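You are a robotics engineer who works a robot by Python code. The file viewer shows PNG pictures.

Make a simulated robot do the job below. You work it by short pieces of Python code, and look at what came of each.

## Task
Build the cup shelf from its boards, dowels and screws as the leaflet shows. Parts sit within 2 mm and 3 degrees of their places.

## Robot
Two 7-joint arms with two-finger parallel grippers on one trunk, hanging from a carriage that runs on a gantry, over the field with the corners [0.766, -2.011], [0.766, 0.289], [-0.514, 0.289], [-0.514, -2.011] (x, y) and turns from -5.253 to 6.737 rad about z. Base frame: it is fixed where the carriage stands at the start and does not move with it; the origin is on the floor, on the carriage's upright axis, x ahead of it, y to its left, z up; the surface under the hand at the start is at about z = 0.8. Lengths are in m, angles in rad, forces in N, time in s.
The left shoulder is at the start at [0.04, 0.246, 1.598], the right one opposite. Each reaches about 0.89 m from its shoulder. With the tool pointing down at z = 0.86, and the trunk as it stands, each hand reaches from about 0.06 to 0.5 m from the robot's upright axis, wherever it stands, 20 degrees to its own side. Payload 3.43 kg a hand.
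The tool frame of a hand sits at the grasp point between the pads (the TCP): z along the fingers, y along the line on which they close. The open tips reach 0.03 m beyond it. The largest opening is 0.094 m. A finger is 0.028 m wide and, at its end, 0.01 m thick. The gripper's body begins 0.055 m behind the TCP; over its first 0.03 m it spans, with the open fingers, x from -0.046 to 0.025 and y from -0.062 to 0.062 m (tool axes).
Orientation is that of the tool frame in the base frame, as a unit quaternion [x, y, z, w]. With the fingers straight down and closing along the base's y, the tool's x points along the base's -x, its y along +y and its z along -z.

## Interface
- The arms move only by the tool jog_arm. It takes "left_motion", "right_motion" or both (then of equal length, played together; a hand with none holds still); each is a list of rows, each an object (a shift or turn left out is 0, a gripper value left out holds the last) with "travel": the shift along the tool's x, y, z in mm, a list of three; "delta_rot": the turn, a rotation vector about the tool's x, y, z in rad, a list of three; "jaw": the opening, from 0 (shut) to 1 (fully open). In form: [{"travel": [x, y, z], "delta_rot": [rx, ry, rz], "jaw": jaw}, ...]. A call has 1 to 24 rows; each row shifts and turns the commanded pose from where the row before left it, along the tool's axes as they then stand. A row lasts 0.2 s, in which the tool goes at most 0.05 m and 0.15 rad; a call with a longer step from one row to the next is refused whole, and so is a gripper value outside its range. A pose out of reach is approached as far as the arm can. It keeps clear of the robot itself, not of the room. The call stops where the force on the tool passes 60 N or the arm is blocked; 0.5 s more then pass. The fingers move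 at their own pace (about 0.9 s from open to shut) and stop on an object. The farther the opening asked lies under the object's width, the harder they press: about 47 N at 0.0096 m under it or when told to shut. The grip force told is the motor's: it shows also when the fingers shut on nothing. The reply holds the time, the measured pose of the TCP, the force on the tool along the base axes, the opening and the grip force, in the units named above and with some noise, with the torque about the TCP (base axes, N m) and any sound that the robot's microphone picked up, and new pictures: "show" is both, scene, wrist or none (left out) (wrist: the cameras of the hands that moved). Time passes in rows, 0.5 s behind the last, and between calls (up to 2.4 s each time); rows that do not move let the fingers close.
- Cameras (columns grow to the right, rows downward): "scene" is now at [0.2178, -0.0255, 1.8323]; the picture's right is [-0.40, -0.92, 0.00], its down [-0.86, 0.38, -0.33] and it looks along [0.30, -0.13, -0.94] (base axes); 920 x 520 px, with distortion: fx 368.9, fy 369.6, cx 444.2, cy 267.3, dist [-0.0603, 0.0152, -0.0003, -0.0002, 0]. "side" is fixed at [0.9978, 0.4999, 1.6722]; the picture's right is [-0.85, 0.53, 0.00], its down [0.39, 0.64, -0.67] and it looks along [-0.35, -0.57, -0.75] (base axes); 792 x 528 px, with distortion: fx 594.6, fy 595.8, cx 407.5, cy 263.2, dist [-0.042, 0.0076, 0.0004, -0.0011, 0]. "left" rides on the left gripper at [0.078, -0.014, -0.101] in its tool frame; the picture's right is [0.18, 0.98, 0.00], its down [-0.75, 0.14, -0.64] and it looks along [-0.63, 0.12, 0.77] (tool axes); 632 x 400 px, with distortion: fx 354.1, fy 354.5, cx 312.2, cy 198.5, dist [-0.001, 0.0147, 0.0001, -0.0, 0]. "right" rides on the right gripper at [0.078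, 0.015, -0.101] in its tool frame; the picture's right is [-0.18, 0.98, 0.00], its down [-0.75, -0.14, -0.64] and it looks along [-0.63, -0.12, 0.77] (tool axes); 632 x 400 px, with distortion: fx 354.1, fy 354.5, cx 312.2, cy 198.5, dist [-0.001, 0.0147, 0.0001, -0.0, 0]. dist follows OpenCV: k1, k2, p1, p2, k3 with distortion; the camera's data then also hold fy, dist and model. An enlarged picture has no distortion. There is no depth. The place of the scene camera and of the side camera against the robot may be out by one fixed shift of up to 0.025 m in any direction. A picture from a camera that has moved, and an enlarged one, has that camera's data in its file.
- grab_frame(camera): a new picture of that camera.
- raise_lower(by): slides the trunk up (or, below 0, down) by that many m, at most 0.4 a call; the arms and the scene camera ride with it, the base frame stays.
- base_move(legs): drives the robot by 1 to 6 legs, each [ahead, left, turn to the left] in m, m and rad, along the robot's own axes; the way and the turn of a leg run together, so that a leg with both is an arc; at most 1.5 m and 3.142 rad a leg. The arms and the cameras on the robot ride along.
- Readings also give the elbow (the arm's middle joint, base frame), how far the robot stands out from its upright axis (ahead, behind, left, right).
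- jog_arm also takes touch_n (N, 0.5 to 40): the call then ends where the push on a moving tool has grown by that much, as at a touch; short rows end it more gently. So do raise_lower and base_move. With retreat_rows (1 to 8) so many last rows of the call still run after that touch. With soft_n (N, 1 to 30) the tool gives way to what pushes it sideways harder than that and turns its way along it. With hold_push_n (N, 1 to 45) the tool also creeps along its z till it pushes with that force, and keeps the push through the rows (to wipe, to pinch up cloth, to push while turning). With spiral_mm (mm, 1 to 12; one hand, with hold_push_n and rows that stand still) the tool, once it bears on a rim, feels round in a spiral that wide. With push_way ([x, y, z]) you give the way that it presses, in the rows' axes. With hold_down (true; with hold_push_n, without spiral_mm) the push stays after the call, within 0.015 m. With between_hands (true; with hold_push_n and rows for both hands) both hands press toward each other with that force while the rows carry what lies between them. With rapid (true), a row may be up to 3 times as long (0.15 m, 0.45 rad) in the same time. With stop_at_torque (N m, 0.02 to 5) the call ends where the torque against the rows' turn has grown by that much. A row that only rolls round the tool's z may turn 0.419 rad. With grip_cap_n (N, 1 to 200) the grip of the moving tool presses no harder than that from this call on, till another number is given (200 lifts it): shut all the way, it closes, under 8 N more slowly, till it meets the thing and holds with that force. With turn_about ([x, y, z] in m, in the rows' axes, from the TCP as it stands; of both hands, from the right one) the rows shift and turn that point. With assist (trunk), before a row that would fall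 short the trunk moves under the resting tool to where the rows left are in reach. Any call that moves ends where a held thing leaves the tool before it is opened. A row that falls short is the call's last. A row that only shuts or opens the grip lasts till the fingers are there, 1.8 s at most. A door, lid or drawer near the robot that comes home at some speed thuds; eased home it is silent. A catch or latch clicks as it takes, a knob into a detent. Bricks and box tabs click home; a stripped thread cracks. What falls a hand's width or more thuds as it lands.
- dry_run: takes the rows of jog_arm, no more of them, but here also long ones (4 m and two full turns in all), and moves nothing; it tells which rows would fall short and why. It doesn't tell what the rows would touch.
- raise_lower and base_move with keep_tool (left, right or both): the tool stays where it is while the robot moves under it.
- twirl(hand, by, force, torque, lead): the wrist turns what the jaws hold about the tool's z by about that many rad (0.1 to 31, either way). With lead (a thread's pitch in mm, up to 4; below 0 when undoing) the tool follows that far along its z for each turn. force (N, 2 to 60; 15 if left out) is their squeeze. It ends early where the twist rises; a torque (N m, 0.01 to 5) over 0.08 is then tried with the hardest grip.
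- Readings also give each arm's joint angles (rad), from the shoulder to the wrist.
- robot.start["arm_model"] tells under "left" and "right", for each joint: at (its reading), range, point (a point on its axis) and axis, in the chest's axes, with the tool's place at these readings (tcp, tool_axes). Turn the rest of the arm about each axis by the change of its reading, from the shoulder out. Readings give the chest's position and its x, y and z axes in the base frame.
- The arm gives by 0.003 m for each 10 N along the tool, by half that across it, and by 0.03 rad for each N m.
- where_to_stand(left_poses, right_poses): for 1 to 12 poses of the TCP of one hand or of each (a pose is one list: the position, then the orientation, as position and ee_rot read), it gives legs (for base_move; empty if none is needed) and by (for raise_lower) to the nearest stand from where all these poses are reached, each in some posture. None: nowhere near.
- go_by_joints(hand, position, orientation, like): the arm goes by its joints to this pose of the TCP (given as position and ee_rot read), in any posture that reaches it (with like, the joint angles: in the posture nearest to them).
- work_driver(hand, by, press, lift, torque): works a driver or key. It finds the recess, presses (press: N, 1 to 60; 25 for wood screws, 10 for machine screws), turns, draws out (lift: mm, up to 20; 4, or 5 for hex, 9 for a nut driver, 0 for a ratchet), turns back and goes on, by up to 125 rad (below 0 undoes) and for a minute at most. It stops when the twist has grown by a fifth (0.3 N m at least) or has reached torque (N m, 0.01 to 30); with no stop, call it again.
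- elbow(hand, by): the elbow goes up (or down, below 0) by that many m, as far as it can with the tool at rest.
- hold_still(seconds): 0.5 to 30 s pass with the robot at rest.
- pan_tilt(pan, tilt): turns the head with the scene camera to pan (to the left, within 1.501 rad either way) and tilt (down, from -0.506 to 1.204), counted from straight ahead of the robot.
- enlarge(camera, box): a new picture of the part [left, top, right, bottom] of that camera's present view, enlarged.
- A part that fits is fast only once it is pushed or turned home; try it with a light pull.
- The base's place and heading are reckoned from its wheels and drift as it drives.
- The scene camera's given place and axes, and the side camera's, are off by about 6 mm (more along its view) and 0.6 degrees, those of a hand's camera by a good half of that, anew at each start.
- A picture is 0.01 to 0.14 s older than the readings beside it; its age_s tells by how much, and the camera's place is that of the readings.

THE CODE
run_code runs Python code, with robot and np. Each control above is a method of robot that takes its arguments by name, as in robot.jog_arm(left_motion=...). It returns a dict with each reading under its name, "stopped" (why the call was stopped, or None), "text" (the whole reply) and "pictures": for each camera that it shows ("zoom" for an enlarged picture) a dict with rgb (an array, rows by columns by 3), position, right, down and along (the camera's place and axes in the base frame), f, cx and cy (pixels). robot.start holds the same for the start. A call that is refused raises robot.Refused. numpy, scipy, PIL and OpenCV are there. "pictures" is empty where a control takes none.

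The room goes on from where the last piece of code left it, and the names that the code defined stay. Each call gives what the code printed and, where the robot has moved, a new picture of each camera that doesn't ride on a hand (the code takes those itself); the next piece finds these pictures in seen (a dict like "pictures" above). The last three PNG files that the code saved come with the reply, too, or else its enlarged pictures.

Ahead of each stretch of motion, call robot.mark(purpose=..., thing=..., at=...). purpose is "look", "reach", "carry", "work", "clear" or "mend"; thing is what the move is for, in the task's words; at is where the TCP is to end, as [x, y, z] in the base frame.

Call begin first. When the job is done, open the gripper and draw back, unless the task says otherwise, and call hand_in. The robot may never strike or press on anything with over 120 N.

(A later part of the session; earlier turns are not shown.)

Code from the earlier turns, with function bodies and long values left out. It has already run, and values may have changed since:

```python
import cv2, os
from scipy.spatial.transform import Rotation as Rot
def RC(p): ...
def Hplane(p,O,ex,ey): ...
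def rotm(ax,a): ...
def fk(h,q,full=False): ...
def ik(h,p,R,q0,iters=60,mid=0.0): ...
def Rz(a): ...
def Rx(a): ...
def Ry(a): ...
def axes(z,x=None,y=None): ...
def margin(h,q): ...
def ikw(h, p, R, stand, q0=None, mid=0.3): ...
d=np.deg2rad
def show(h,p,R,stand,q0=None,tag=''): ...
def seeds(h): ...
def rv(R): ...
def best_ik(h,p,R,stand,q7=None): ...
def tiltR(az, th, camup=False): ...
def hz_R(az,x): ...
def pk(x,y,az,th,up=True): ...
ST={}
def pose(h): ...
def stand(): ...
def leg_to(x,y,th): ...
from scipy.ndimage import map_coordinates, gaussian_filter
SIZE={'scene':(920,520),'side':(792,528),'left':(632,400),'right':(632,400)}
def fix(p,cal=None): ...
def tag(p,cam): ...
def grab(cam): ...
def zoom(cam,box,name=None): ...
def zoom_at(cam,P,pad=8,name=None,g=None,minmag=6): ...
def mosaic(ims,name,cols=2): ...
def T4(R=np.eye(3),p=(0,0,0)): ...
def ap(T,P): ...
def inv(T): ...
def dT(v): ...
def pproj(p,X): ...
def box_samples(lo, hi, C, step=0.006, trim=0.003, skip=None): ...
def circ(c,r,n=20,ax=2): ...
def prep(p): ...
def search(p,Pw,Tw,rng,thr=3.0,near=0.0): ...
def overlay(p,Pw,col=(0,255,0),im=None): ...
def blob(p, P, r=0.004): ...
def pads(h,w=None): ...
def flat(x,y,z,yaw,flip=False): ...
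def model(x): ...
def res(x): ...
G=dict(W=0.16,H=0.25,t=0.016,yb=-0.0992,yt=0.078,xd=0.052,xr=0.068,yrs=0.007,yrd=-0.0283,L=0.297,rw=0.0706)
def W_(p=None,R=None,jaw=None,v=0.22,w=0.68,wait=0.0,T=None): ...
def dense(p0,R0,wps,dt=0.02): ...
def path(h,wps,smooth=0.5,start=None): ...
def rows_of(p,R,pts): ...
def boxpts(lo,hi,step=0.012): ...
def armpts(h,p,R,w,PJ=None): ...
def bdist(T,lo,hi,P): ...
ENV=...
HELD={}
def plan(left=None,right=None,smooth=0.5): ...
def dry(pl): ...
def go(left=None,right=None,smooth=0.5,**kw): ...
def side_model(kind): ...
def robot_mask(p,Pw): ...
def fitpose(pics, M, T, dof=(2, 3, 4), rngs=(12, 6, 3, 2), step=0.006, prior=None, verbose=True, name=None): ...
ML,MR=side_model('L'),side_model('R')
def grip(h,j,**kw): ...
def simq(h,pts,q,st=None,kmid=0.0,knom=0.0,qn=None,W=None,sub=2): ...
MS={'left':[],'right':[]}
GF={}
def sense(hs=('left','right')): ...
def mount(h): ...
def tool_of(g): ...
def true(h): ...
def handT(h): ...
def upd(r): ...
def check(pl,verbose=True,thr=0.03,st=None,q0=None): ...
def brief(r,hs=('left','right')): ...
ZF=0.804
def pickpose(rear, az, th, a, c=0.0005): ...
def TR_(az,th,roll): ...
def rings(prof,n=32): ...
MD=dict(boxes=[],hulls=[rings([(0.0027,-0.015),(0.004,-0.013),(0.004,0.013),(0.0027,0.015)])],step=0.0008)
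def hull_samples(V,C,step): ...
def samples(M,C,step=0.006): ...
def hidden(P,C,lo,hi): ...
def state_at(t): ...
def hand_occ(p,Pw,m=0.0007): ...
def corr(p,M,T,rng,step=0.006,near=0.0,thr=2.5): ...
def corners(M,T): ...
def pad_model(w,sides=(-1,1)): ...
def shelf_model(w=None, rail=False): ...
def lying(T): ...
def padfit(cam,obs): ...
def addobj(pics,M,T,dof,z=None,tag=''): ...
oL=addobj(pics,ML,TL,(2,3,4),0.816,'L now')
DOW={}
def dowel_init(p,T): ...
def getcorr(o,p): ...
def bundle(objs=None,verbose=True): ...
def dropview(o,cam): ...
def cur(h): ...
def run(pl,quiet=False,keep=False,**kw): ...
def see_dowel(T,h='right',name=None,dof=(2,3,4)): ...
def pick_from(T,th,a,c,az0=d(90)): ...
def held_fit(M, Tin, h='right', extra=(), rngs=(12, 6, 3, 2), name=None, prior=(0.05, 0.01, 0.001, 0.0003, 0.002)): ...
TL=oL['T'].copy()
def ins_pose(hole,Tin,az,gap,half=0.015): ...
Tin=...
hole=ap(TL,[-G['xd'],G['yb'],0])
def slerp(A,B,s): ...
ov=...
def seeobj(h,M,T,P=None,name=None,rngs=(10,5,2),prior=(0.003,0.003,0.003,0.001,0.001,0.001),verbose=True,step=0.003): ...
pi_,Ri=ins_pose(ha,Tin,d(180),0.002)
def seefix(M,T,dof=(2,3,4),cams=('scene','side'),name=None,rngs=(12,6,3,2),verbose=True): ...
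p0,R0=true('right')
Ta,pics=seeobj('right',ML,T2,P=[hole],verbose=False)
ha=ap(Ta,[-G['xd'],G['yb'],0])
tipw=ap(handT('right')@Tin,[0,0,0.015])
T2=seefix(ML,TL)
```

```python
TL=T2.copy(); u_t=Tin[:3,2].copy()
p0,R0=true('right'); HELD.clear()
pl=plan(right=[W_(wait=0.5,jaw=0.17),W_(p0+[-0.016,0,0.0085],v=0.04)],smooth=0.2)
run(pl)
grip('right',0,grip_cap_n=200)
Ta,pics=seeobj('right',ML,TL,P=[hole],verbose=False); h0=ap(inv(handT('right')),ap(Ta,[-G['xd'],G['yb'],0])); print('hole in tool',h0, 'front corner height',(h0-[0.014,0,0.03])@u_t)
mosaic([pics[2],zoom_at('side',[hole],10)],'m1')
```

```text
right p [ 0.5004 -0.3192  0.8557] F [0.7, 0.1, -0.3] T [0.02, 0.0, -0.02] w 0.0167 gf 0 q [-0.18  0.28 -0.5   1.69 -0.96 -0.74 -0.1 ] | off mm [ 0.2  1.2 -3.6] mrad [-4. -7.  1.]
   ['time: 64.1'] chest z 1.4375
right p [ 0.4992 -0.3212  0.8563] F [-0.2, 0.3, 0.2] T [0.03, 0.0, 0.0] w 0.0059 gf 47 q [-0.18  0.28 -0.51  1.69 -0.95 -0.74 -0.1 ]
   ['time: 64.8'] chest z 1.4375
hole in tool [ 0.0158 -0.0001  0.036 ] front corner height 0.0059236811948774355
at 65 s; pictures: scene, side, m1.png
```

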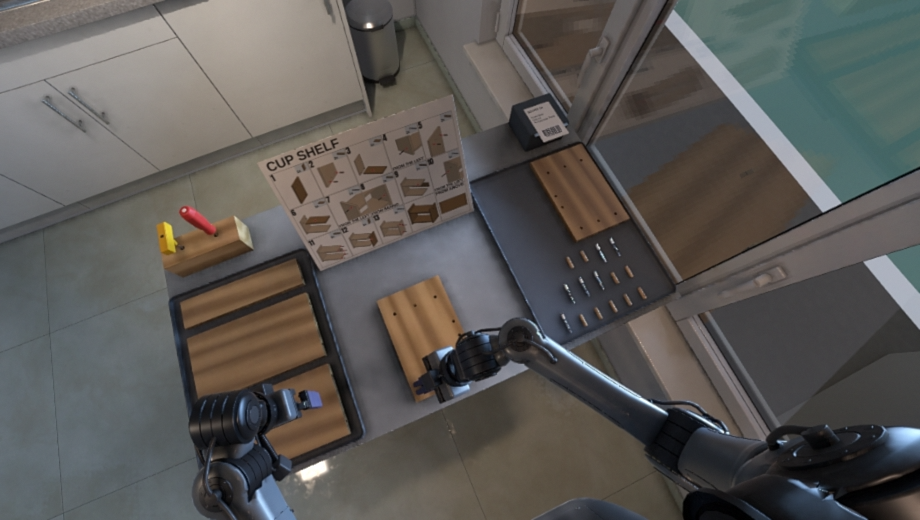

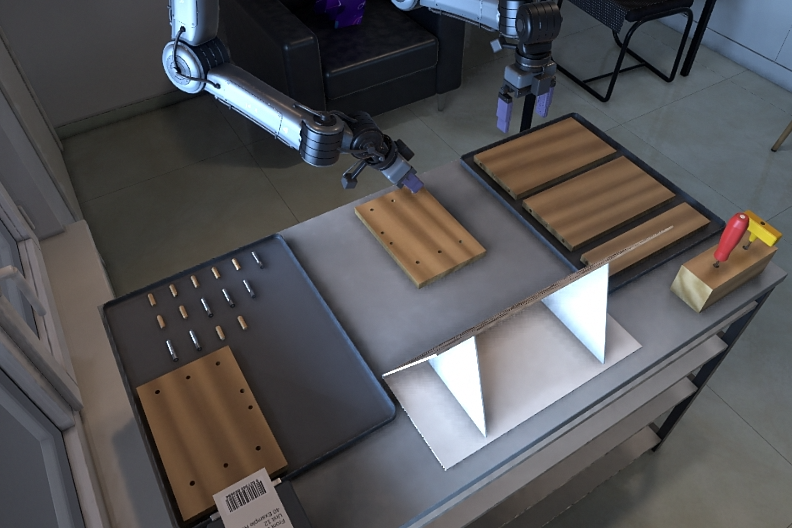

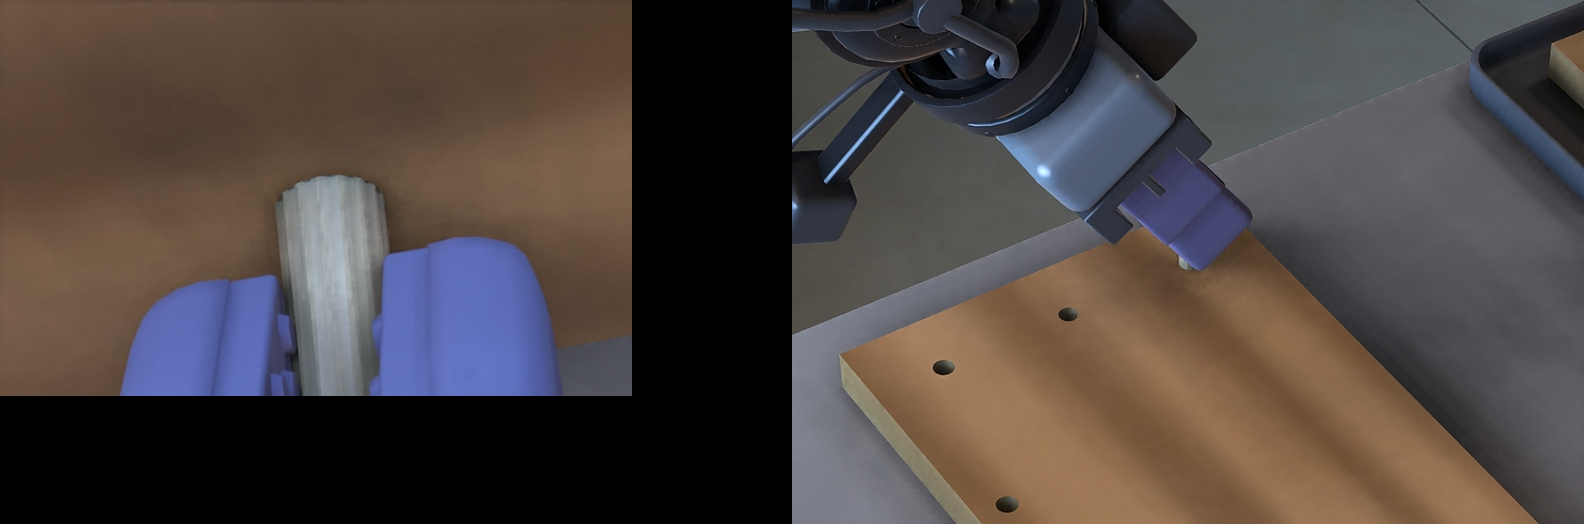

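```python
def push(h,N,way,rows=6,**kw):
    r=upd(robot.jog_arm(**{h+'_motion':[{'travel':[0,0,0]}]*rows},hold_push_n=N,push_way=[float(v) for v in way],**kw)); brief(r,[h]); return r
r=push('right',30,u_t,8)
Ta,pics=seeobj('right',ML,TL,P=[hole],verbose=False); h1=ap(inv(handT('right')),ap(Ta,[-G['xd'],G['yb'],0])); print('hole in tool',h1, 'front corner height',(h1-[0.014,0,0.03])@u_t,Ta[:3,3])
mosaic([pics[2],zoom_at('side',[hole],10)],'m1')
```

```text
right p [ 0.4999 -0.3207  0.8495] F [4.0, -5.6, 28.3] T [-0.16, 0.17, 0.06] w 0.0059 gf 47 q [-0.18  0.28 -0.51  1.66 -0.94 -0.71 -0.12]
   ['time: 66.6'] chest z 1.4376
hole in tool [ 0.012  -0.      0.0315] front corner height 0.00014988768860306636 [ 0.5432 -0.2214  0.8169]
at 67 s; pictures: scene, side, m1.png
```

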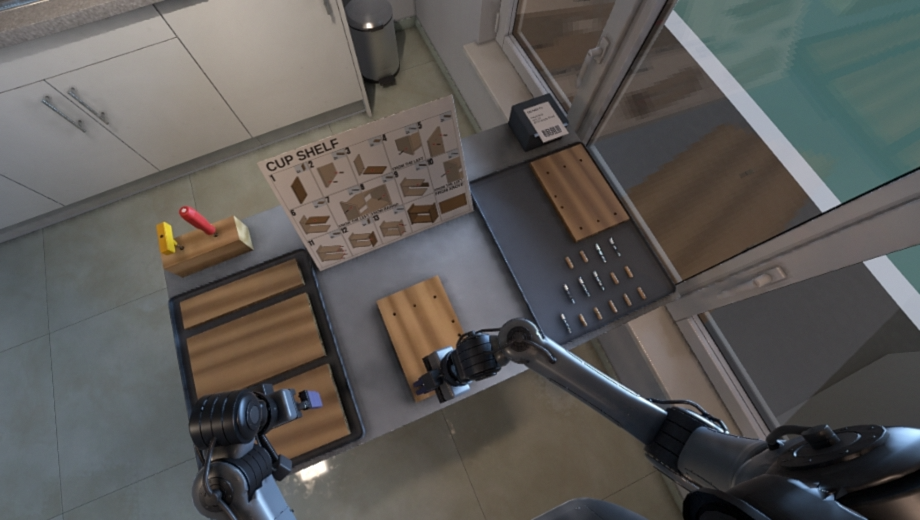

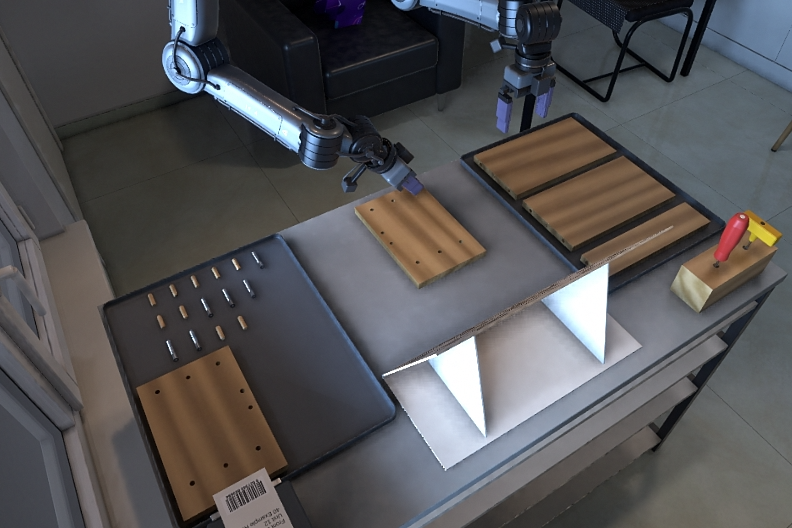

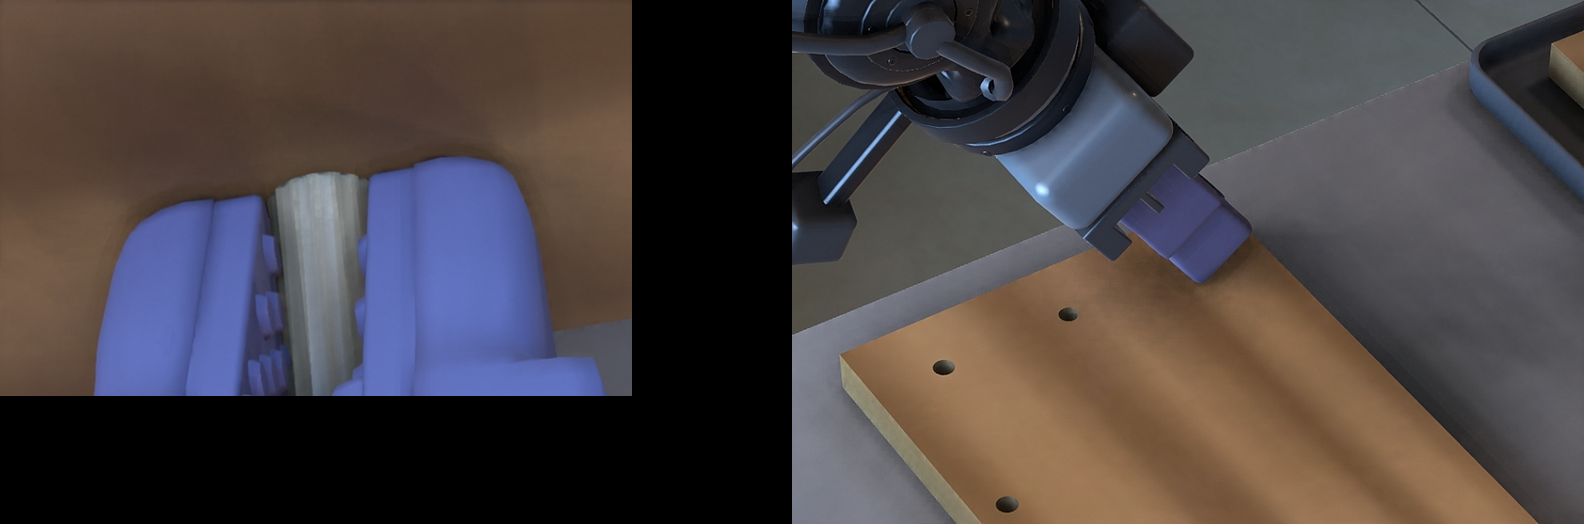

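```python
p0,R0=true('right')
go(right=[W_(p0+[0.0005,-0.001,0.0095],v=0.03)],smooth=0.1)
p0,R0=true('right')
go(right=[W_(wait=0.5,jaw=0.17),W_(p0+[0,0,0.005],v=0.03)],smooth=0.2)
def dowel_top(hole,T,cams=('right','side','scene'),name=None,h0=0.018):
    # protrusion of a dowel standing in a hole
    out=[];ims=[]
    for c in cams:
        Td=T4(np.eye(3),np.array(hole)+[0,0,h0-0.015]); p=zoom_at(c,corners(MD,Td),15); ims.append(ov(p,(MD,Td)))
    mosaic(ims,name or 'm1')
grip('right',0)
Ta,pics=seeobj('right',ML,TL,P=[hole],verbose=False); h0=ap(inv(handT('right')),ap(Ta,[-G['xd'],G['yb'],0])); print('front corner height',(h0-[0.014,0,0.03])@u_t)
r=push('right',35,u_t,6)
Ta,pics=seeobj('right',ML,TL,P=[hole],verbose=False); h1=ap(inv(handT('right')),ap(Ta,[-G['xd'],G['yb'],0])); print('front corner height',(h1-[0.014,0,0.03])@u_t,Ta[:3,3])
mosaic([pics[2],zoom_at('side',[hole],10)],'m1')
```

```text
right p [ 0.5002 -0.3204  0.8484] F [-2.0, -0.1, 2.6] T [-0.03, 0.19, 0.02] w 0.0059 gf 47 q [-0.18  0.28 -0.51  1.67 -0.93 -0.72 -0.12] | off mm [ -0.2   1.3 -10.6] mrad [ 1. -7. -5.]
   ['time: 67.3'] chest z 1.4371
right p [ 0.5006 -0.3226  0.8529] F [-0.3, 0.1, 0.0] T [-0.01, 0.01, 0.0] w 0.0160 gf 0 q [-0.18  0.29 -0.51  1.69 -0.94 -0.74 -0.1 ] | off mm [ 0.4 -2.1 -0.5] mrad [-2. -9. -1.]
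   ['time: 68.9'] chest z 1.4375
right p [ 0.4989 -0.3218  0.8527] F [0.2, 0.8, 0.4] T [0.02, 0.0, 0.03] w 0.0060 gf 47 q [-0.18  0.28 -0.51  1.68 -0.94 -0.74 -0.1 ]
   ['time: 69.6'] chest z 1.4375
front corner height 0.003571467036299205
right p [ 0.4996 -0.3212  0.8485] F [2.8, -6.8, 33.9] T [-0.17, 0.17, 0.06] w 0.0060 gf 48 q [-0.18  0.29 -0.52  1.66 -0.93 -0.7  -0.12]
   ['time: 71.1'] chest z 1.4377
front corner height -0.0004709102846258584 [ 0.5436 -0.2214  0.8168]
at 71 s; pictures: scene, side, m1.png
```

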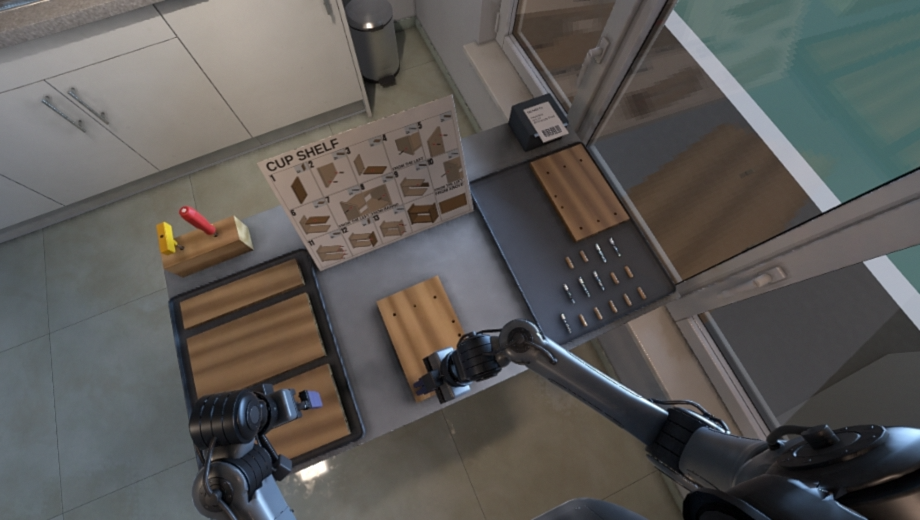

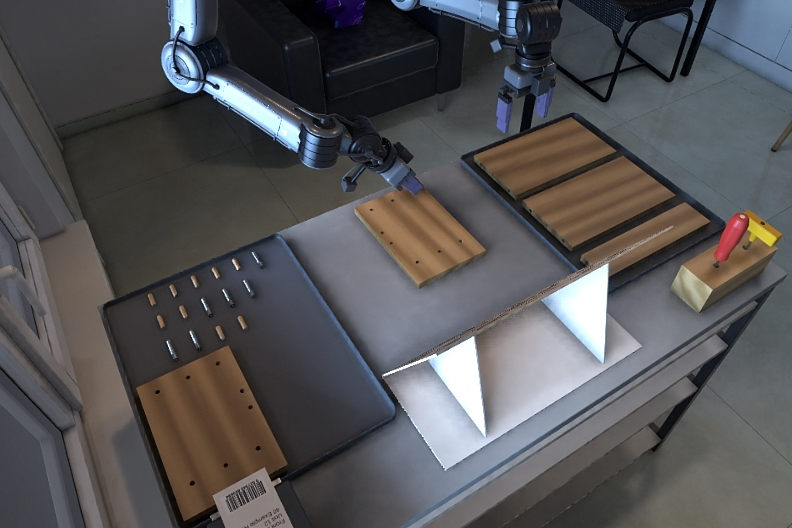

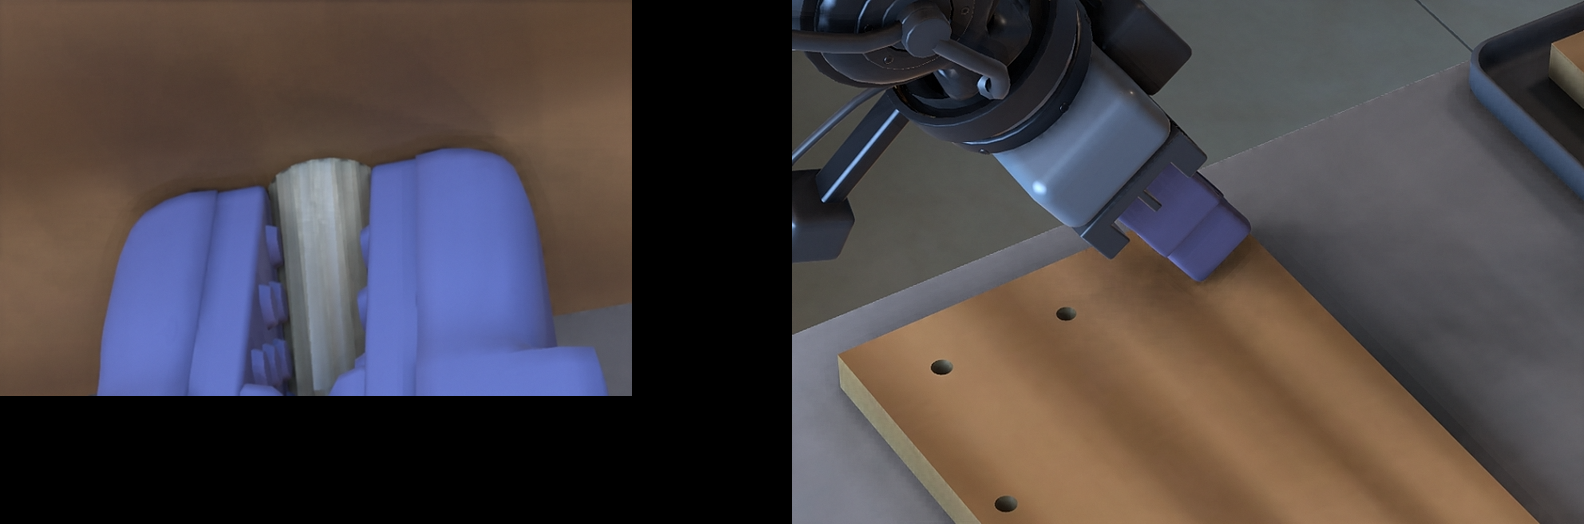

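```python
EST={}
def skew(v): return np.array([[0,-v[2],v[1]],[v[2],0,-v[0]],[-v[1],v[0],0]])
LOADF={'left':np.zeros(3),'right':np.zeros(3)}
def meas(h):
    a,A=pose(h); b,B=true(h); return (a+b)/2,slerp(A,B,0.5)
def est_reset(h,keepR=False):
    p,R=meas(h); F=np.array(ST[h+'_wrist_force'])-LOADF[h]; big=np.linalg.norm(F)>2.5
    if big: p=p-0.00033*F*[0.6,0.6,1]
    P=np.diag([(0.0015 if big else 0.0005)**2]*3+[(0.006 if big else 0.002)**2]*3)
    if keepR and h in EST: R=EST[h]['R']; P[3:,3:]=EST[h]['P'][3:,3:]+np.eye(3)*0.001**2
    EST[h]=dict(p=p,R=R,P=P)
def est_update(h):
    E=EST[h]; F=np.array(ST[h+'_wrist_force'])-LOADF[h]
    if np.linalg.norm(F)>2.5: return
    p,R=meas(h); y=np.r_[p-E['p'],rv(R@E['R'].T)]; Rm=np.diag([0.00055**2]*3+[0.0022**2]*3); S=E['P']+Rm
    if y@np.linalg.solve(S,y)>40: est_reset(h); return
    K=E['P']@np.linalg.inv(S); x=K@y; E['p']=E['p']+x[:3]; E['R']=Rot.from_rotvec(x[3:]).as_matrix()@E['R']; E['P']=(np.eye(6)-K)@E['P']
def est_move(h,p1,R1):
    E=EST[h]; dp=p1-E['p']; F=np.eye(6); F[:3,3:]=-skew(dp); L=np.linalg.norm(dp)+0.1*np.linalg.norm(rv(R1@E['R'].T))
    E['P']=F@E['P']@F.T+np.diag([(0.0001+0.0008*L)**2]*3+[(0.0002+0.002*L)**2]*3); E['p']=np.array(p1,float);E['R']=R1.copy()
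def cur(h): return EST[h]['p'].copy(),EST[h]['R'].copy()
def curT(h): return T4(EST[h]['R'],EST[h]['p'])
def brief(r,hs=('left','right')):
    for h in hs:
        p,R=meas(h); s='%s p %s F %s T %s w %.4f gf %.0f q %s'%(h,p,ST[h+'_wrist_force'],ST[h+'_wrist_torque'],ST[h+'_grip_width'],ST[h+'_grip_force'],np.round(ST[h+'_joint angles'],2))
        if h in EST: s+=' | off mm %s mrad %s'%(np.round(1000*(p-EST[h]['p']),1),np.round(1000*rv(R@EST[h]['R'].T)))
        print(s)
    ex=[l for l in r['text'].split('\n') if not l.startswith(('left_','right_','trunk travel','robot x','stands out','chest ','head pan','left joints allow','right joints allow'))]
    print('  ',ex,'chest z',ST['chest position'][2])
def run(pl,quiet=False,**kw):
    n=len(next(iter(pl.values()))); k=int(np.ceil(n/24)); cuts=np.round(np.linspace(0,n,k+1)).astype(int)
    for a,b in zip(cuts[:-1],cuts[1:]):
        r=upd(robot.jog_arm(**{h+'_motion':rows_of(*cur(h),pl[h][a:b]) for h in pl},**kw))
        for h in pl: est_move(h,*pl[h][b-1][:2])
        if r['stopped']: break
    if not quiet or r['stopped']: brief(r,list(pl))
    for h in pl:
        if r['stopped'] or any(k in kw for k in ('hold_push_n','soft_n')): est_reset(h,keepR='soft_n' not in kw and (not r['stopped'] or np.linalg.norm(rv(pl[h][0][1].T@pl[h][-1][1]))<0.005))
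        else: est_update(h)
    return r
def grip(h,j,**kw):
    r=upd(robot.jog_arm(**{h+'_motion':[{'jaw':float(j)}]},**kw)); brief(r,[h]); est_update(h); return r
def push(h,N,way,rows=6,**kw):
    r=upd(robot.jog_arm(**{h+'_motion':[{'travel':[0,0,0]}]*rows},hold_push_n=N,push_way=[float(v) for v in way],**kw)); est_reset(h,True); brief(r,[h]); return r
def app2est(h,T):
    # a pose seen in the hand camera, carried over into the frame of the commanded pose (free air only)
    return curT(h)@inv(handT(h))@T
for h in MS: est_reset(h)
EST['right']['R']=Ri.copy()
p0,R0=cur('right'); pp,Rp=pick_from(DOW['f2']['T'],d(55),0.005,0.006); pa=meas('right')[0]
ENV['dow1']=(T4(np.eye(3),hole),[-0.004,-0.004,0],[0.004,0.004,0.02])
pl=plan(right=[W_(p0+[0,0,0.011],v=0.04),W_(wait=0.4,jaw=0.28),W_(p0+[0.02,0,0.06],v=0.15),W_(pp+[-0.05,-0.02,0.06],slerp(R0,Rp,0.8)),W_(pp+[0,0,0.02],Rp),W_(pp,v=0.06)],smooth=0.3); check(pl,thr=0.015); r=dry(pl)
if 'every row' in r['text']:
    robot.mark(purpose='reach',thing='dowel',at=[float(v) for v in pp])
    run(pl)
    TL=seefix(ML,TL); hole=ap(TL,[-G['xd'],G['yb'],0]); dowel_top(hole,TL,cams=('side','scene'))
```

```text
right 24 rows, margin 0.33 (j5@6), short 0.000, q [-0.31  0.97 -0.76  1.49  0.51 -0.1  -2.11] elbow [ 1.   -0.58  1.23]
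  near: ['right fing-sideL -7mm@0', 'right fing-dow1 -1mm@0', 'right fing-trayR 6mm@23', 'right fing-table 7mm@0']
dry: every row is in reach
right p [ 0.9396 -0.223   0.8408] F [0.8, -0.4, 0.6] T [0.01, -0.01, 0.03] w 0.0264 gf 0 q [-0.31  0.98 -0.78  1.49  0.53 -0.1  -2.1 ] | off mm [ 3.6 -3.6  2.2] mrad [ 3. -2. -7.]
   ['time: 76.4'] chest z 1.438
   scene 245 pts, median |e| 0.24 px
   side 308 pts, median |e| 0.18 px
  pose [ 0.5416 -0.2214  0.816 ] euler zyx deg [0.76 0.   0.  ]
at 76 s; pictures: scene, side, m1.png
```

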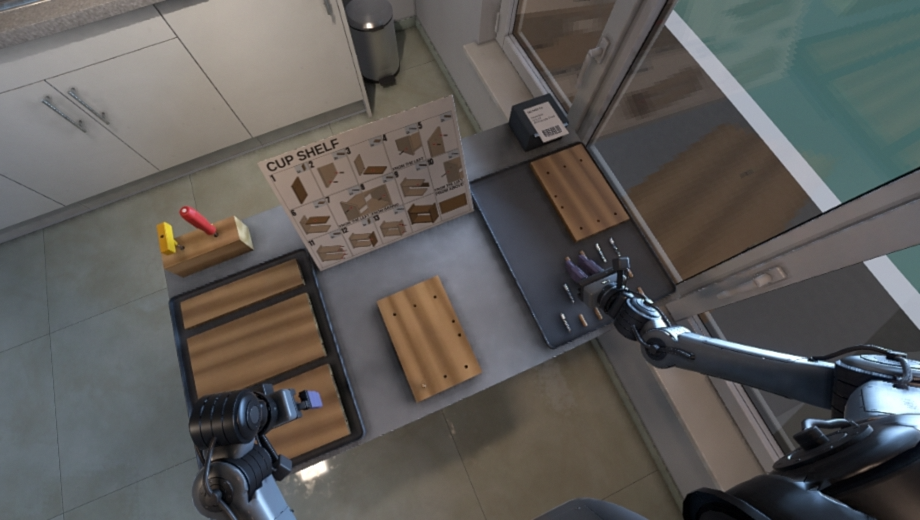

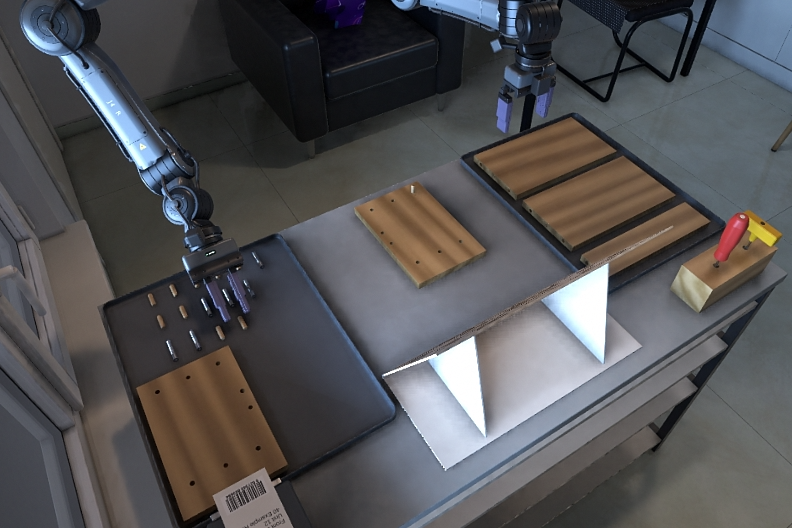

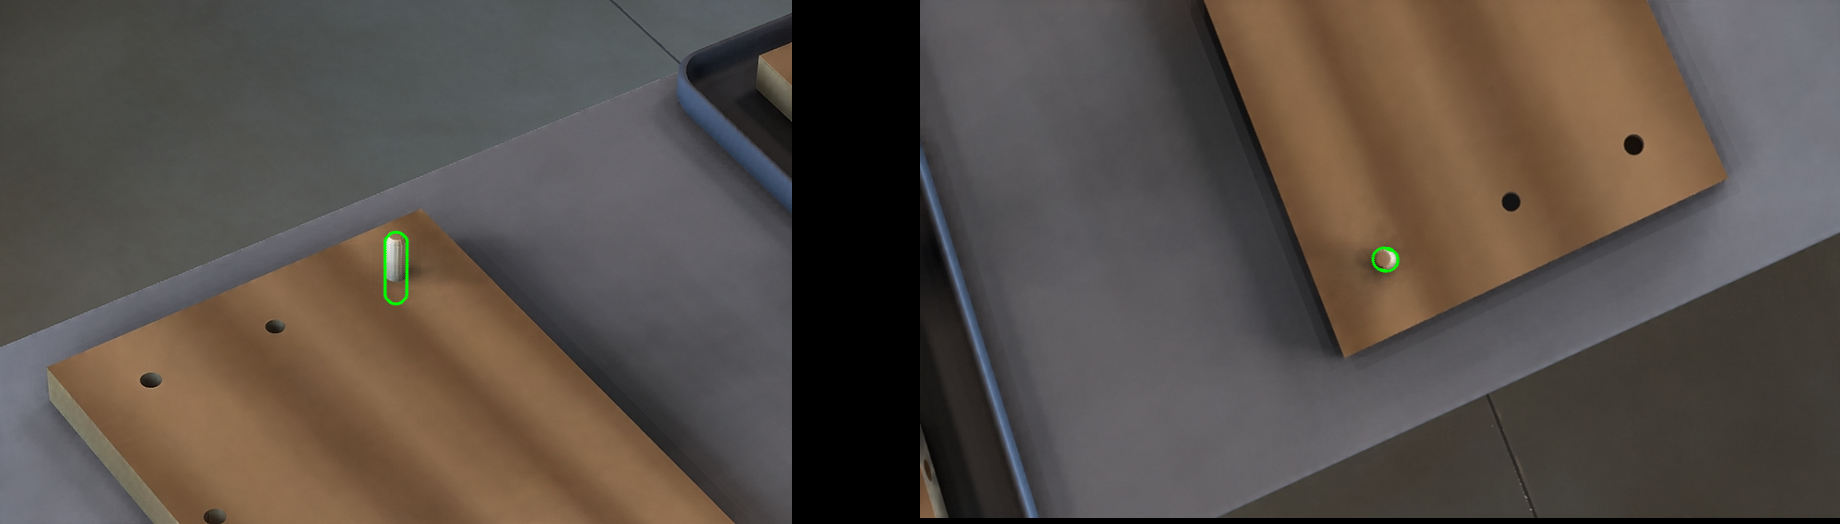

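```python
def pick_dowel(nm,th=55,a=0.0055,h='right'):
    T0=DOW[nm]['T']; Td,p=see_dowel(T0,h); pp,Rp=pick_from(Td,d(th),a,0.0); pa=true(h)[0]; p0,R0=cur(h)
    if np.linalg.norm(Td[:3,3]-T0[:3,3])>0.004: print('dowel moved',Td[:3,3]-T0[:3,3]); return None
    t1=p0+(pp-pa); t2=pick_from(T0,d(th),a,0.0)[0]; t=0.7*t1+0.3*t2; t[2]=t2[2]; print('aim',t,'from',p0)
    r=go(**{h:[W_(t+[0,0,0.003],Rp,v=0.02),W_(t-[0,0,0.003],v=0.006)]},smooth=0.1,touch_n=2)
    if not r['stopped']: print('no touch'); return None
    Td,p=see_dowel(Td,h); Th=handT(h); cz=ap(Th,[-0.014,0,0.03]); u=Td[:3,2]; aa=(cz-(Td[:3,3]-0.015*u))@u; lat=ap(inv(Th),Td[:3,3])[1]
    print('a %.1f mm, lateral %.1f mm, corner z %.4f'%(aa*1000,lat*1000,cz[2]))
    if not(0.0038<aa<0.0075 and abs(lat)<0.004 and abs(cz[2]-ZF)<0.0025): return None
    grip(h,0,grip_cap_n=30)
    if not 0.0055<ST[h+'_grip_width']<0.008: print('bad width'); return None
    t_=d(th); ut=np.array([np.cos(t_),0,np.sin(t_)]); up=np.array([np.sin(t_),0,-np.cos(t_)])
    return T4(axes(ut,x=(0,1,0)),np.array([-0.014,0,0.03])+up*0.0037+ut*(0.015-aa))
def carry_dowel(Tin,hole,az=180,gap=0.004,via=None,h='right',lift=0.06):
    HELD[h]=ap(Tin,rings([(0.004,-0.015),(0.004,0.015)],8)); pi_,Ri=ins_pose(hole,Tin,d(az),gap); p0,R0=cur(h)
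    wps=[W_(p0+[0,0,0.02],v=0.12),W_(p0+[-0.05,-0.02,lift],slerp(R0,Ri,0.2))]+[W_(v,slerp(R0,Ri,s)) for v,s in (via or [])]+[W_(pi_+[0.02,0,0.04],slerp(R0,Ri,0.95)),W_(pi_+[0,0,0.012],Ri,v=0.12),W_(pi_,v=0.04)]
    pl=plan(**{h:wps},smooth=0.3); check(pl,thr=0.02); r=dry(pl)
    if 'every row' not in r['text']: return False
    robot.mark(purpose='carry',thing='dowel',at=[float(v) for v in pi_]); r=run(pl); return not r['stopped']
def hole_rel(M,T,hl,Tin,h='right',half=0.015,name='m1',MP=None):
    Ta,pics=seeobj(h,M,T,P=[ap(T,hl)],verbose=False,rngs=(14,7,3,2)); Th=handT(h); e=ap(Ta,hl)-ap(Th@Tin,[0,0,half]); print('hole - tip mm',np.round(1000*e,2),' apparent shift',np.round(1000*(Ta[:3,3]-T[:3,3]),1))
    mosaic([ov(pics[2],(M,Ta),(MP or MD,Th@Tin)),pics[2],ov(pics[0],(M,Ta)),ov(pics[1],(M,Ta))],name); return e
Tin=pick_dowel('f2')
if Tin is not None:
    hl=[G['xd'],G['yb'],0]
    if carry_dowel(Tin,ap(TL,hl)): e=hole_rel(ML,TL,hl,Tin)
```

```text
right 33 pts, median |e| 0.05 px
  pose [ 0.9364 -0.1894  0.808 ] euler zyx deg [  0.1   0.  -90. ]
aim [ 0.936  -0.2172  0.8327] from [ 0.9393 -0.2229  0.8407]
right p [ 0.9336 -0.2162  0.8321] F [-0.6, 0.5, 0.7] T [-0.01, 0.02, 0.0] w 0.0264 gf 0 q [-0.28  0.96 -0.79  1.46  0.5  -0.09 -2.1 ] | off mm [-2.4  1.   2.4] mrad [-6.  1. -3.]
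   ['time: 78.1', "stopped in row 6 (right hand): the force on the tool changed by as much as was asked; the commanded pose now lies on the row's line, as far along as the tool got"] chest z 1.438
   right 48 pts, median |e| 0.08 px
  pose [ 0.9355 -0.1926  0.808 ] euler zyx deg [  0.03   0.   -90.  ]
a 7.5 mm, lateral 1.8 mm, corner z 0.8037
right p [ 0.9338 -0.2171  0.8324] F [1.0, 0.0, 0.6] T [-0.01, -0.02, 0.04] w 0.0068 gf 28 q [-0.28  0.96 -0.79  1.46  0.5  -0.09 -2.1 ] | off mm [ 0.2 -0.9  0.3] mrad [ 1. -2.  0.]
   ['time: 79.5'] chest z 1.438
right 21 rows, margin 0.40 (j5@16), short 0.000, q [-0.18  0.6  -0.47  1.77 -1.01 -0.46  0.02] elbow [ 0.92 -0.56  1.15]
  near: ['right held-sideL 4mm@20', 'right held-trayR 7mm@0', 'right fing-trayR 8mm@0', 'right fing-sideL 10mm@20', 'right held-table 11mm@0', 'right fing-table 12mm@0']
dry: every row is in reach
right p [ 0.6211 -0.3221  0.8597] F [0.1, -0.4, -0.9] T [0.01, 0.03, 0.04] w 0.0068 gf 28 q [-0.18  0.62 -0.5   1.78 -0.99 -0.45  0.02] | off mm [ 1.2 -2.2  0.6] mrad [ 4. -3.  8.]
   ['time: 84.2'] chest z 1.4396
hole - tip mm [-0.62  3.3  -4.5 ]  apparent shift [1.7 1.1 0.6]
at 84 s; pictures: scene, side, m1.png
```

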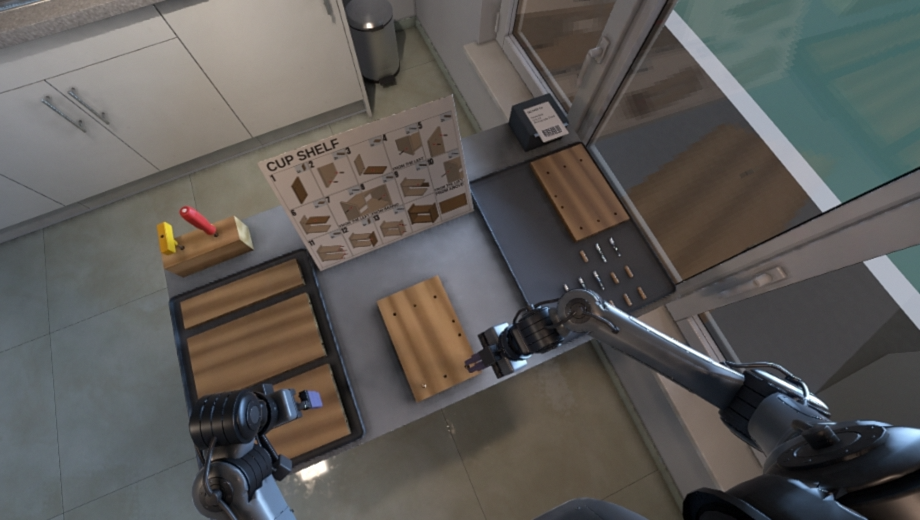

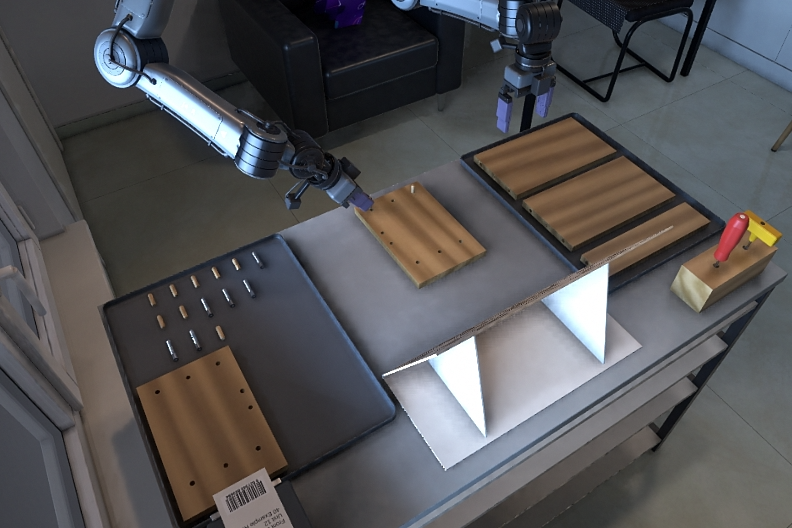

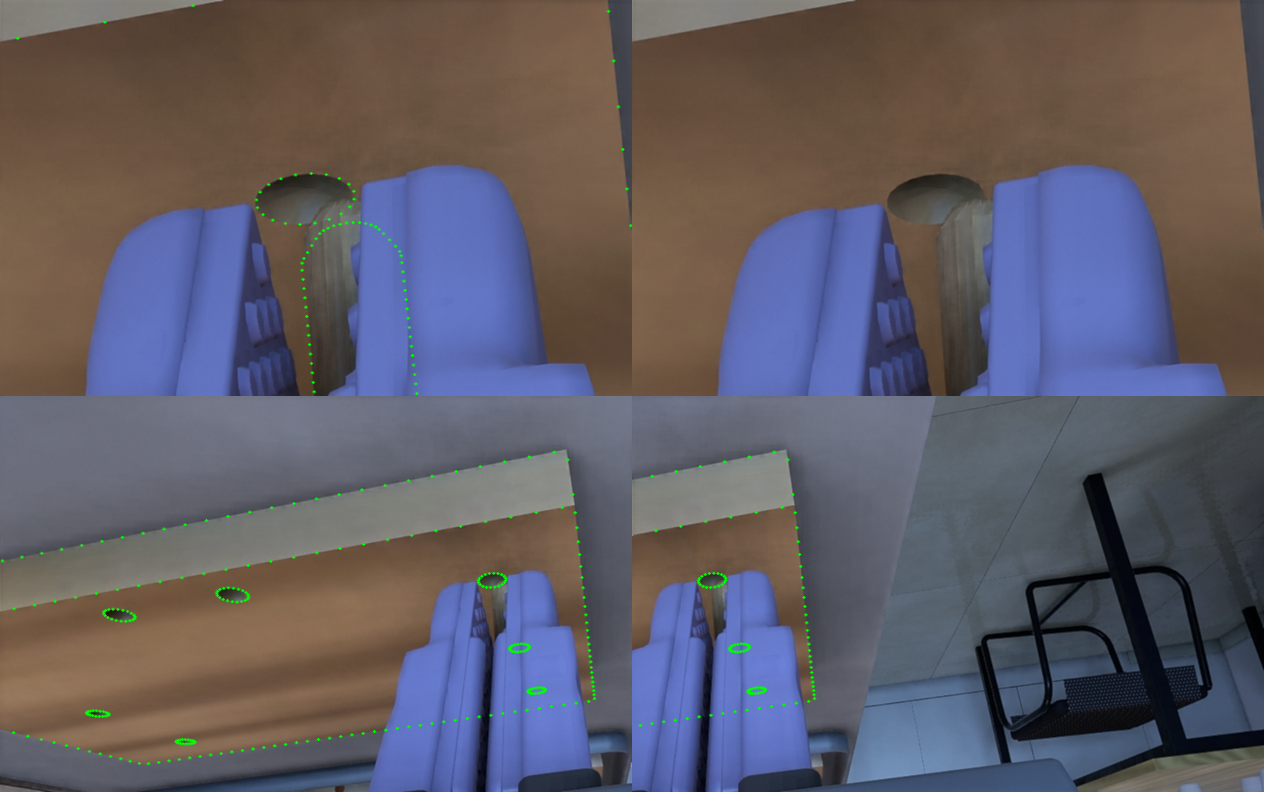

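```python
Ta,pics=seeobj('right',ML,TL,P=[ap(TL,hl)],verbose=False,rngs=(14,7,3,2)); Tha=TL@inv(Ta)@handT('right')   # hand pose against the board
print(Tha[:3,3],meas('right')[0])
P=corners(MD,Tha@Tin); ps_=[zoom_at('side',P,5),zoom_at('scene',P,5),zoom_at('left',P,5)]
def crop(p,P,r=70,s=4,im=None):
    u,v=np.round(pproj(fix(p),np.array(P,float).reshape(-1,3)).mean(0)).astype(int); im=p['rgb'] if im is None else im
    im=cv2.copyMakeBorder(im,r,r,r,r,cv2.BORDER_CONSTANT)[max(0,v):v+2*r,max(0,u):u+2*r]; return cv2.resize(im,None,fx=s,fy=s,interpolation=cv2.INTER_CUBIC)
def bigov(p,P,MT,r=70,s=4,gain=1.0):
    p=fix(p); c=np.round(pproj(p,np.array(P,float).reshape(-1,3)).mean(0)).astype(int); im=np.clip(crop(p,P,r,s).astype(float)*gain,0,255).astype(np.uint8)
    for M,T in MT:
        for u,v in (pproj(p,ap(T,samples(M,ap(inv(T),p['position']))[0]))-c+r+0.5)*s-0.5:
            if 0<u<2*r*s and 0<v<2*r*s: cv2.circle(im,(int(round(u)),int(round(v))),1,(0,255,0),-1)
    return im
mosaic([bigov(p,P,[(MD,Tha@Tin),(ML,TL)],gain=1.5) for p in ps_[:2]],'m1')
```

```text
[ 0.6203 -0.323   0.8597] [ 0.6211 -0.3221  0.8597]
at 84 s; pictures: m1.png
```

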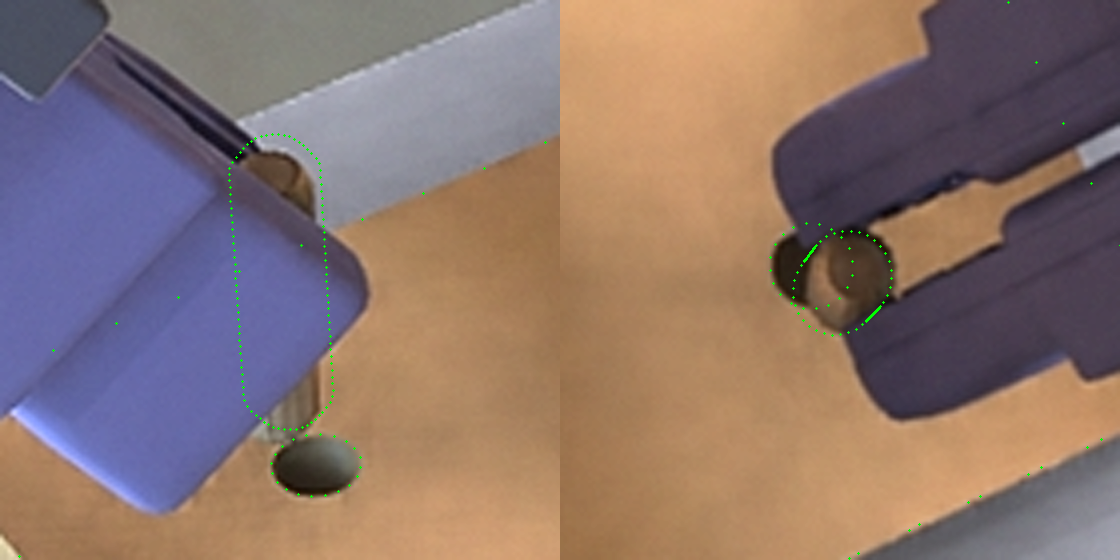

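```python
HP={}
def hand_occ(p,Pw,m=0.0007):
    L=state_at(p['t']); out=np.zeros(len(Pw),bool)
    for h in ('left','right'):
        mm=m
        if p['cam']==h: pt,Rt=tool_of(p)
        elif (h,p['t']) in HP: T=HP[(h,p['t'])]; pt,Rt=T[:3,3],T[:3,:3]
        else: pt,Rt=np.array(L[h+'_position']),Rot.from_quat(L[h+'_ee_rot']).as_matrix(); mm=0.003
        P=(Pw-pt)@Rt;C=(p['position']-pt)@Rt;w=L[h+'_grip_width']/2
        bx=[([-0.025,-0.062,-0.085],[0.025,0.062,-0.055]),([-0.035,-0.06,-0.115],[0.035,0.06,-0.078])]
        if p['cam']!=h: bx+=[([-0.046,-0.022,-0.11],[-0.02,0.022,-0.055]),([-0.05,-0.05,-0.24],[0.05,0.05,-0.11]),([0.06,-0.04,-0.14],[0.115,0.04,-0.085])]
        for s in (-1,1):
            for x,y0,y1,z0,z1 in ((0.014,w+0.0005,w+0.0105,0.005,0.030),(0.016,w-0.0022,w+0.018,-0.055,0.006)):
                bx.append(([-x,min(s*y0,s*y1),z0],[x,max(s*y0,s*y1),z1]))
        for lo,hi in bx: out|=hidden(P,C,np.array(lo)-mm,np.array(hi)+mm)
    return out
def moved(p,D):
    q=dict(p); q['R0']=p['R0']@D[:3,:3].T; q['C0']=ap(D,p['C0']); return fix(q)
def pin_rel(M,T,hl,Tin,MP=MD,h='right',half=0.015,cams=('side','scene'),name='m1',rngs=(20,10,5,2.5),prior=(0.03,0.03,0.002,0.001,0.001,0.002)):
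    Ta,pics=seeobj(h,M,T,P=[ap(T,hl)],verbose=False,rngs=(14,7,3,2)); D=T@inv(Ta); Tha=D@handT(h); HP[(h,ST['time'])]=Tha
    Tp=Tha@Tin; P=np.vstack([corners(MP,Tp),ap(T,hl)]); ph=moved(zoom_at(h,ap(inv(D),ap(Tp,[[0,0,half],[0,0,half-0.012]])),25,g=GF[h]),D); MPx=dict(MP,wood=False)
    # stage 1: slide along the axis and across, from the hand camera
    best=None
    for dz in np.arange(-0.004,0.0041,0.0004):
        for dx in np.arange(-0.0012,0.0013,0.0003):
            Tq=Tp@T4(np.eye(3),[dx,0,dz]); Po,To=samples(MPx,ap(inv(Tq),ph['position'])); Pw=ap(Tq,Po); k=~hand_occ(ph,Pw) if best is None else kk
            if best is None: kk=k; Po0,To0=Po,To
            Pw=ap(Tq,Po0[kk]); uv=pproj(ph,Pw); t=pproj(ph,Pw+1e-4*To0[kk]@Tq[:3,:3].T)-uv; t/=np.linalg.norm(t,axis=1)[:,None]; n=np.c_[-t[:,1],t[:,0]]
            sm=prep(ph); g=np.sqrt(sum((map_coordinates(s,(uv+2*n).T[::-1],order=1)-map_coordinates(s,(uv-2*n).T[::-1],order=1))**2 for s in sm)); sc=np.minimum(g,15).mean()
            if best is None or sc>best[0]: best=(sc,Tq,dx,dz)
    print('   stage 1 dx %.1f dz %.1f'%(best[2]*1000,best[3]*1000))
    ps_=[ph]+[zoom_at(c,P,5) for c in cams]
    Tp=fitpose(ps_,MPx,best[1],dof=(0,1,3,4,5),rngs=(5,3,2),prior=prior,verbose=False)
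    e=ap(T,hl)-ap(Tp,[0,0,half]); print('hole - tip mm',np.round(1000*e,2),'axis',Tp[:3,2],'apparent shift',np.round(1000*(Ta[:3,3]-T[:3,3]),1))
    mosaic([bigov(ph,ap(Tp,[0,0,half]),[(MP,Tp),(M,T)],r=140,s=2,gain=1.3)]+[bigov(p,P,[(MP,Tp),(M,T)],gain=1.5) for p in ps_[1:]],name,3)
    return e,inv(Tha)@Tp,Tp
e,Tin2,Tp=pin_rel(ML,TL,hl,Tin); print(Tin2,Tin)
```

```text
stage 1 dx 0.3 dz 2.0
hole - tip mm [-1.93  3.84 -3.09] axis [ 0.0269 -0.0247 -0.9993] apparent shift [1.7 1.1 0.6]
[[-0.0156 -0.8073  0.59   -0.005 ]
 [ 0.9996  0.0005  0.0271  0.0002]
 [-0.0222  0.5902  0.807   0.0346]
 [ 0.      0.      0.      1.    ]] [[ 0.     -0.8192  0.5736 -0.0067]
 [ 1.      0.      0.      0.    ]
 [ 0.      0.5736  0.8192  0.034 ]
 [ 0.      0.      0.      1.    ]]
at 84 s; pictures: m1.png
```

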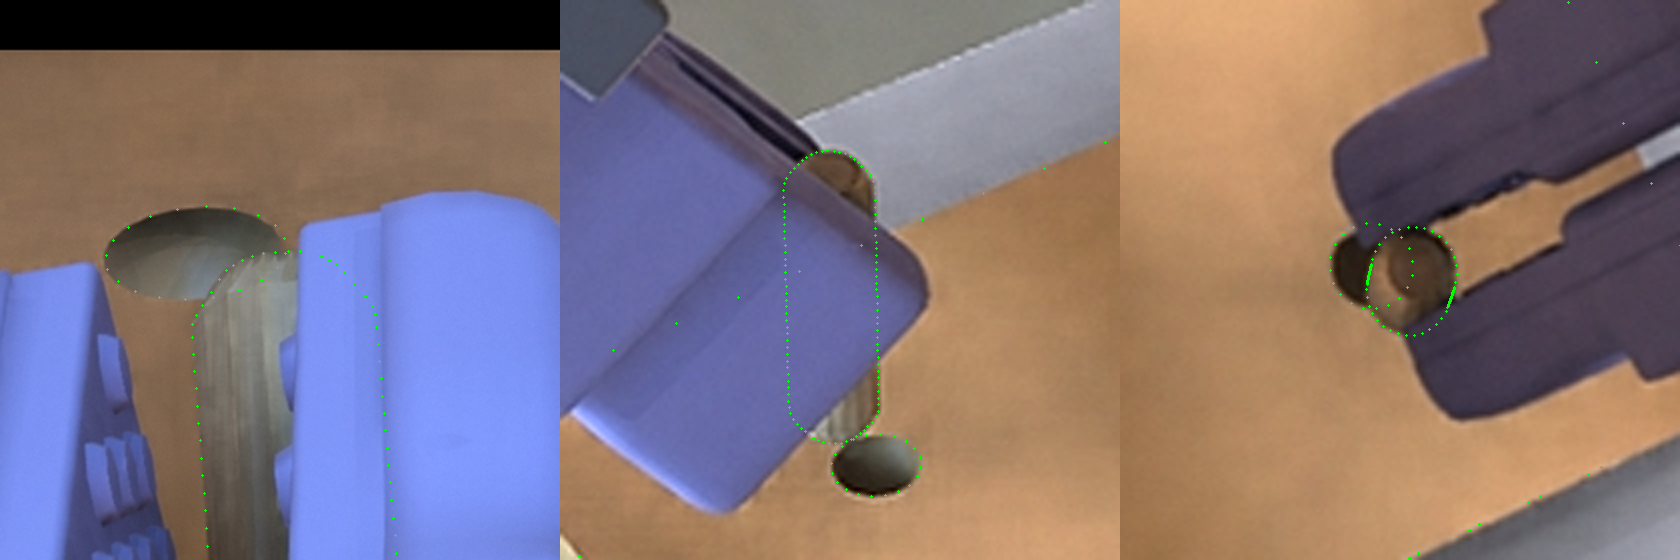

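```python
def align(e,Tp,h='right',half=0.015,Tha=None,down=(0,0,-1)):
    # commanded pose that puts the tip on the hole's mouth with the axis upright
    Tha=HP[(h,ST['time'])]; a=Tp[:3,2]; w=np.cross(a,down); dR=Rot.from_rotvec(w).as_matrix(); tip=ap(Tp,[0,0,half]); p0,R0=cur(h)
    return p0+e+(dR-np.eye(3))@(Tha[:3,3]-tip),dR@R0
def insert(e,Tp,depth=0.009,h='right',half=0.015,touch=12,thing='dowel'):
    p1,R1=align(e,Tp,h,half); robot.mark(purpose='work',thing=thing,at=[float(v) for v in p1-[0,0,depth]])
    return go(**{h:[W_(p1+[0,0,0.0018],R1,v=0.012,w=0.1),W_(wait=0.3),W_(p1-[0,0,depth],v=0.008)]},smooth=0.1,touch_n=touch)
def depth_now(M,T,hl,Tin,h='right',half=0.015):
    Ta,pics=seeobj(h,M,T,P=[ap(T,hl)],verbose=False,rngs=(14,7,3,2)); Th=handT(h); e=ap(Ta,hl)-ap(Th@Tin,[0,0,half]); fc=ap(Th,[0.014,0,0.03])-ap(Ta,hl)
    print('hole - tip mm',np.round(1000*e,2),'front corner from hole',np.round(1000*fc,1)); return e,fc,pics[2]
Tin=Tin2; r=insert(e,Tp)
e,fc,pz=depth_now(ML,TL,hl,Tin); mosaic([pz,zoom_at('side',[ap(TL,hl)],10)],'m1')
```

```text
right p [ 0.6197 -0.3203  0.85  ] F [1.1, -2.2, 6.6] T [-0.12, 0.19, 0.06] w 0.0068 gf 28 q [-0.18  0.61 -0.5   1.73 -0.95 -0.4  -0.05] | off mm [-0.2 -1.5  3.4] mrad [-3.  4.  7.]
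   ['time: 86.8'] chest z 1.4396
hole - tip mm [0.26 0.08 6.39] front corner from hole [17.9  0.5  0.9]
at 87 s; pictures: scene, side, m1.png
```

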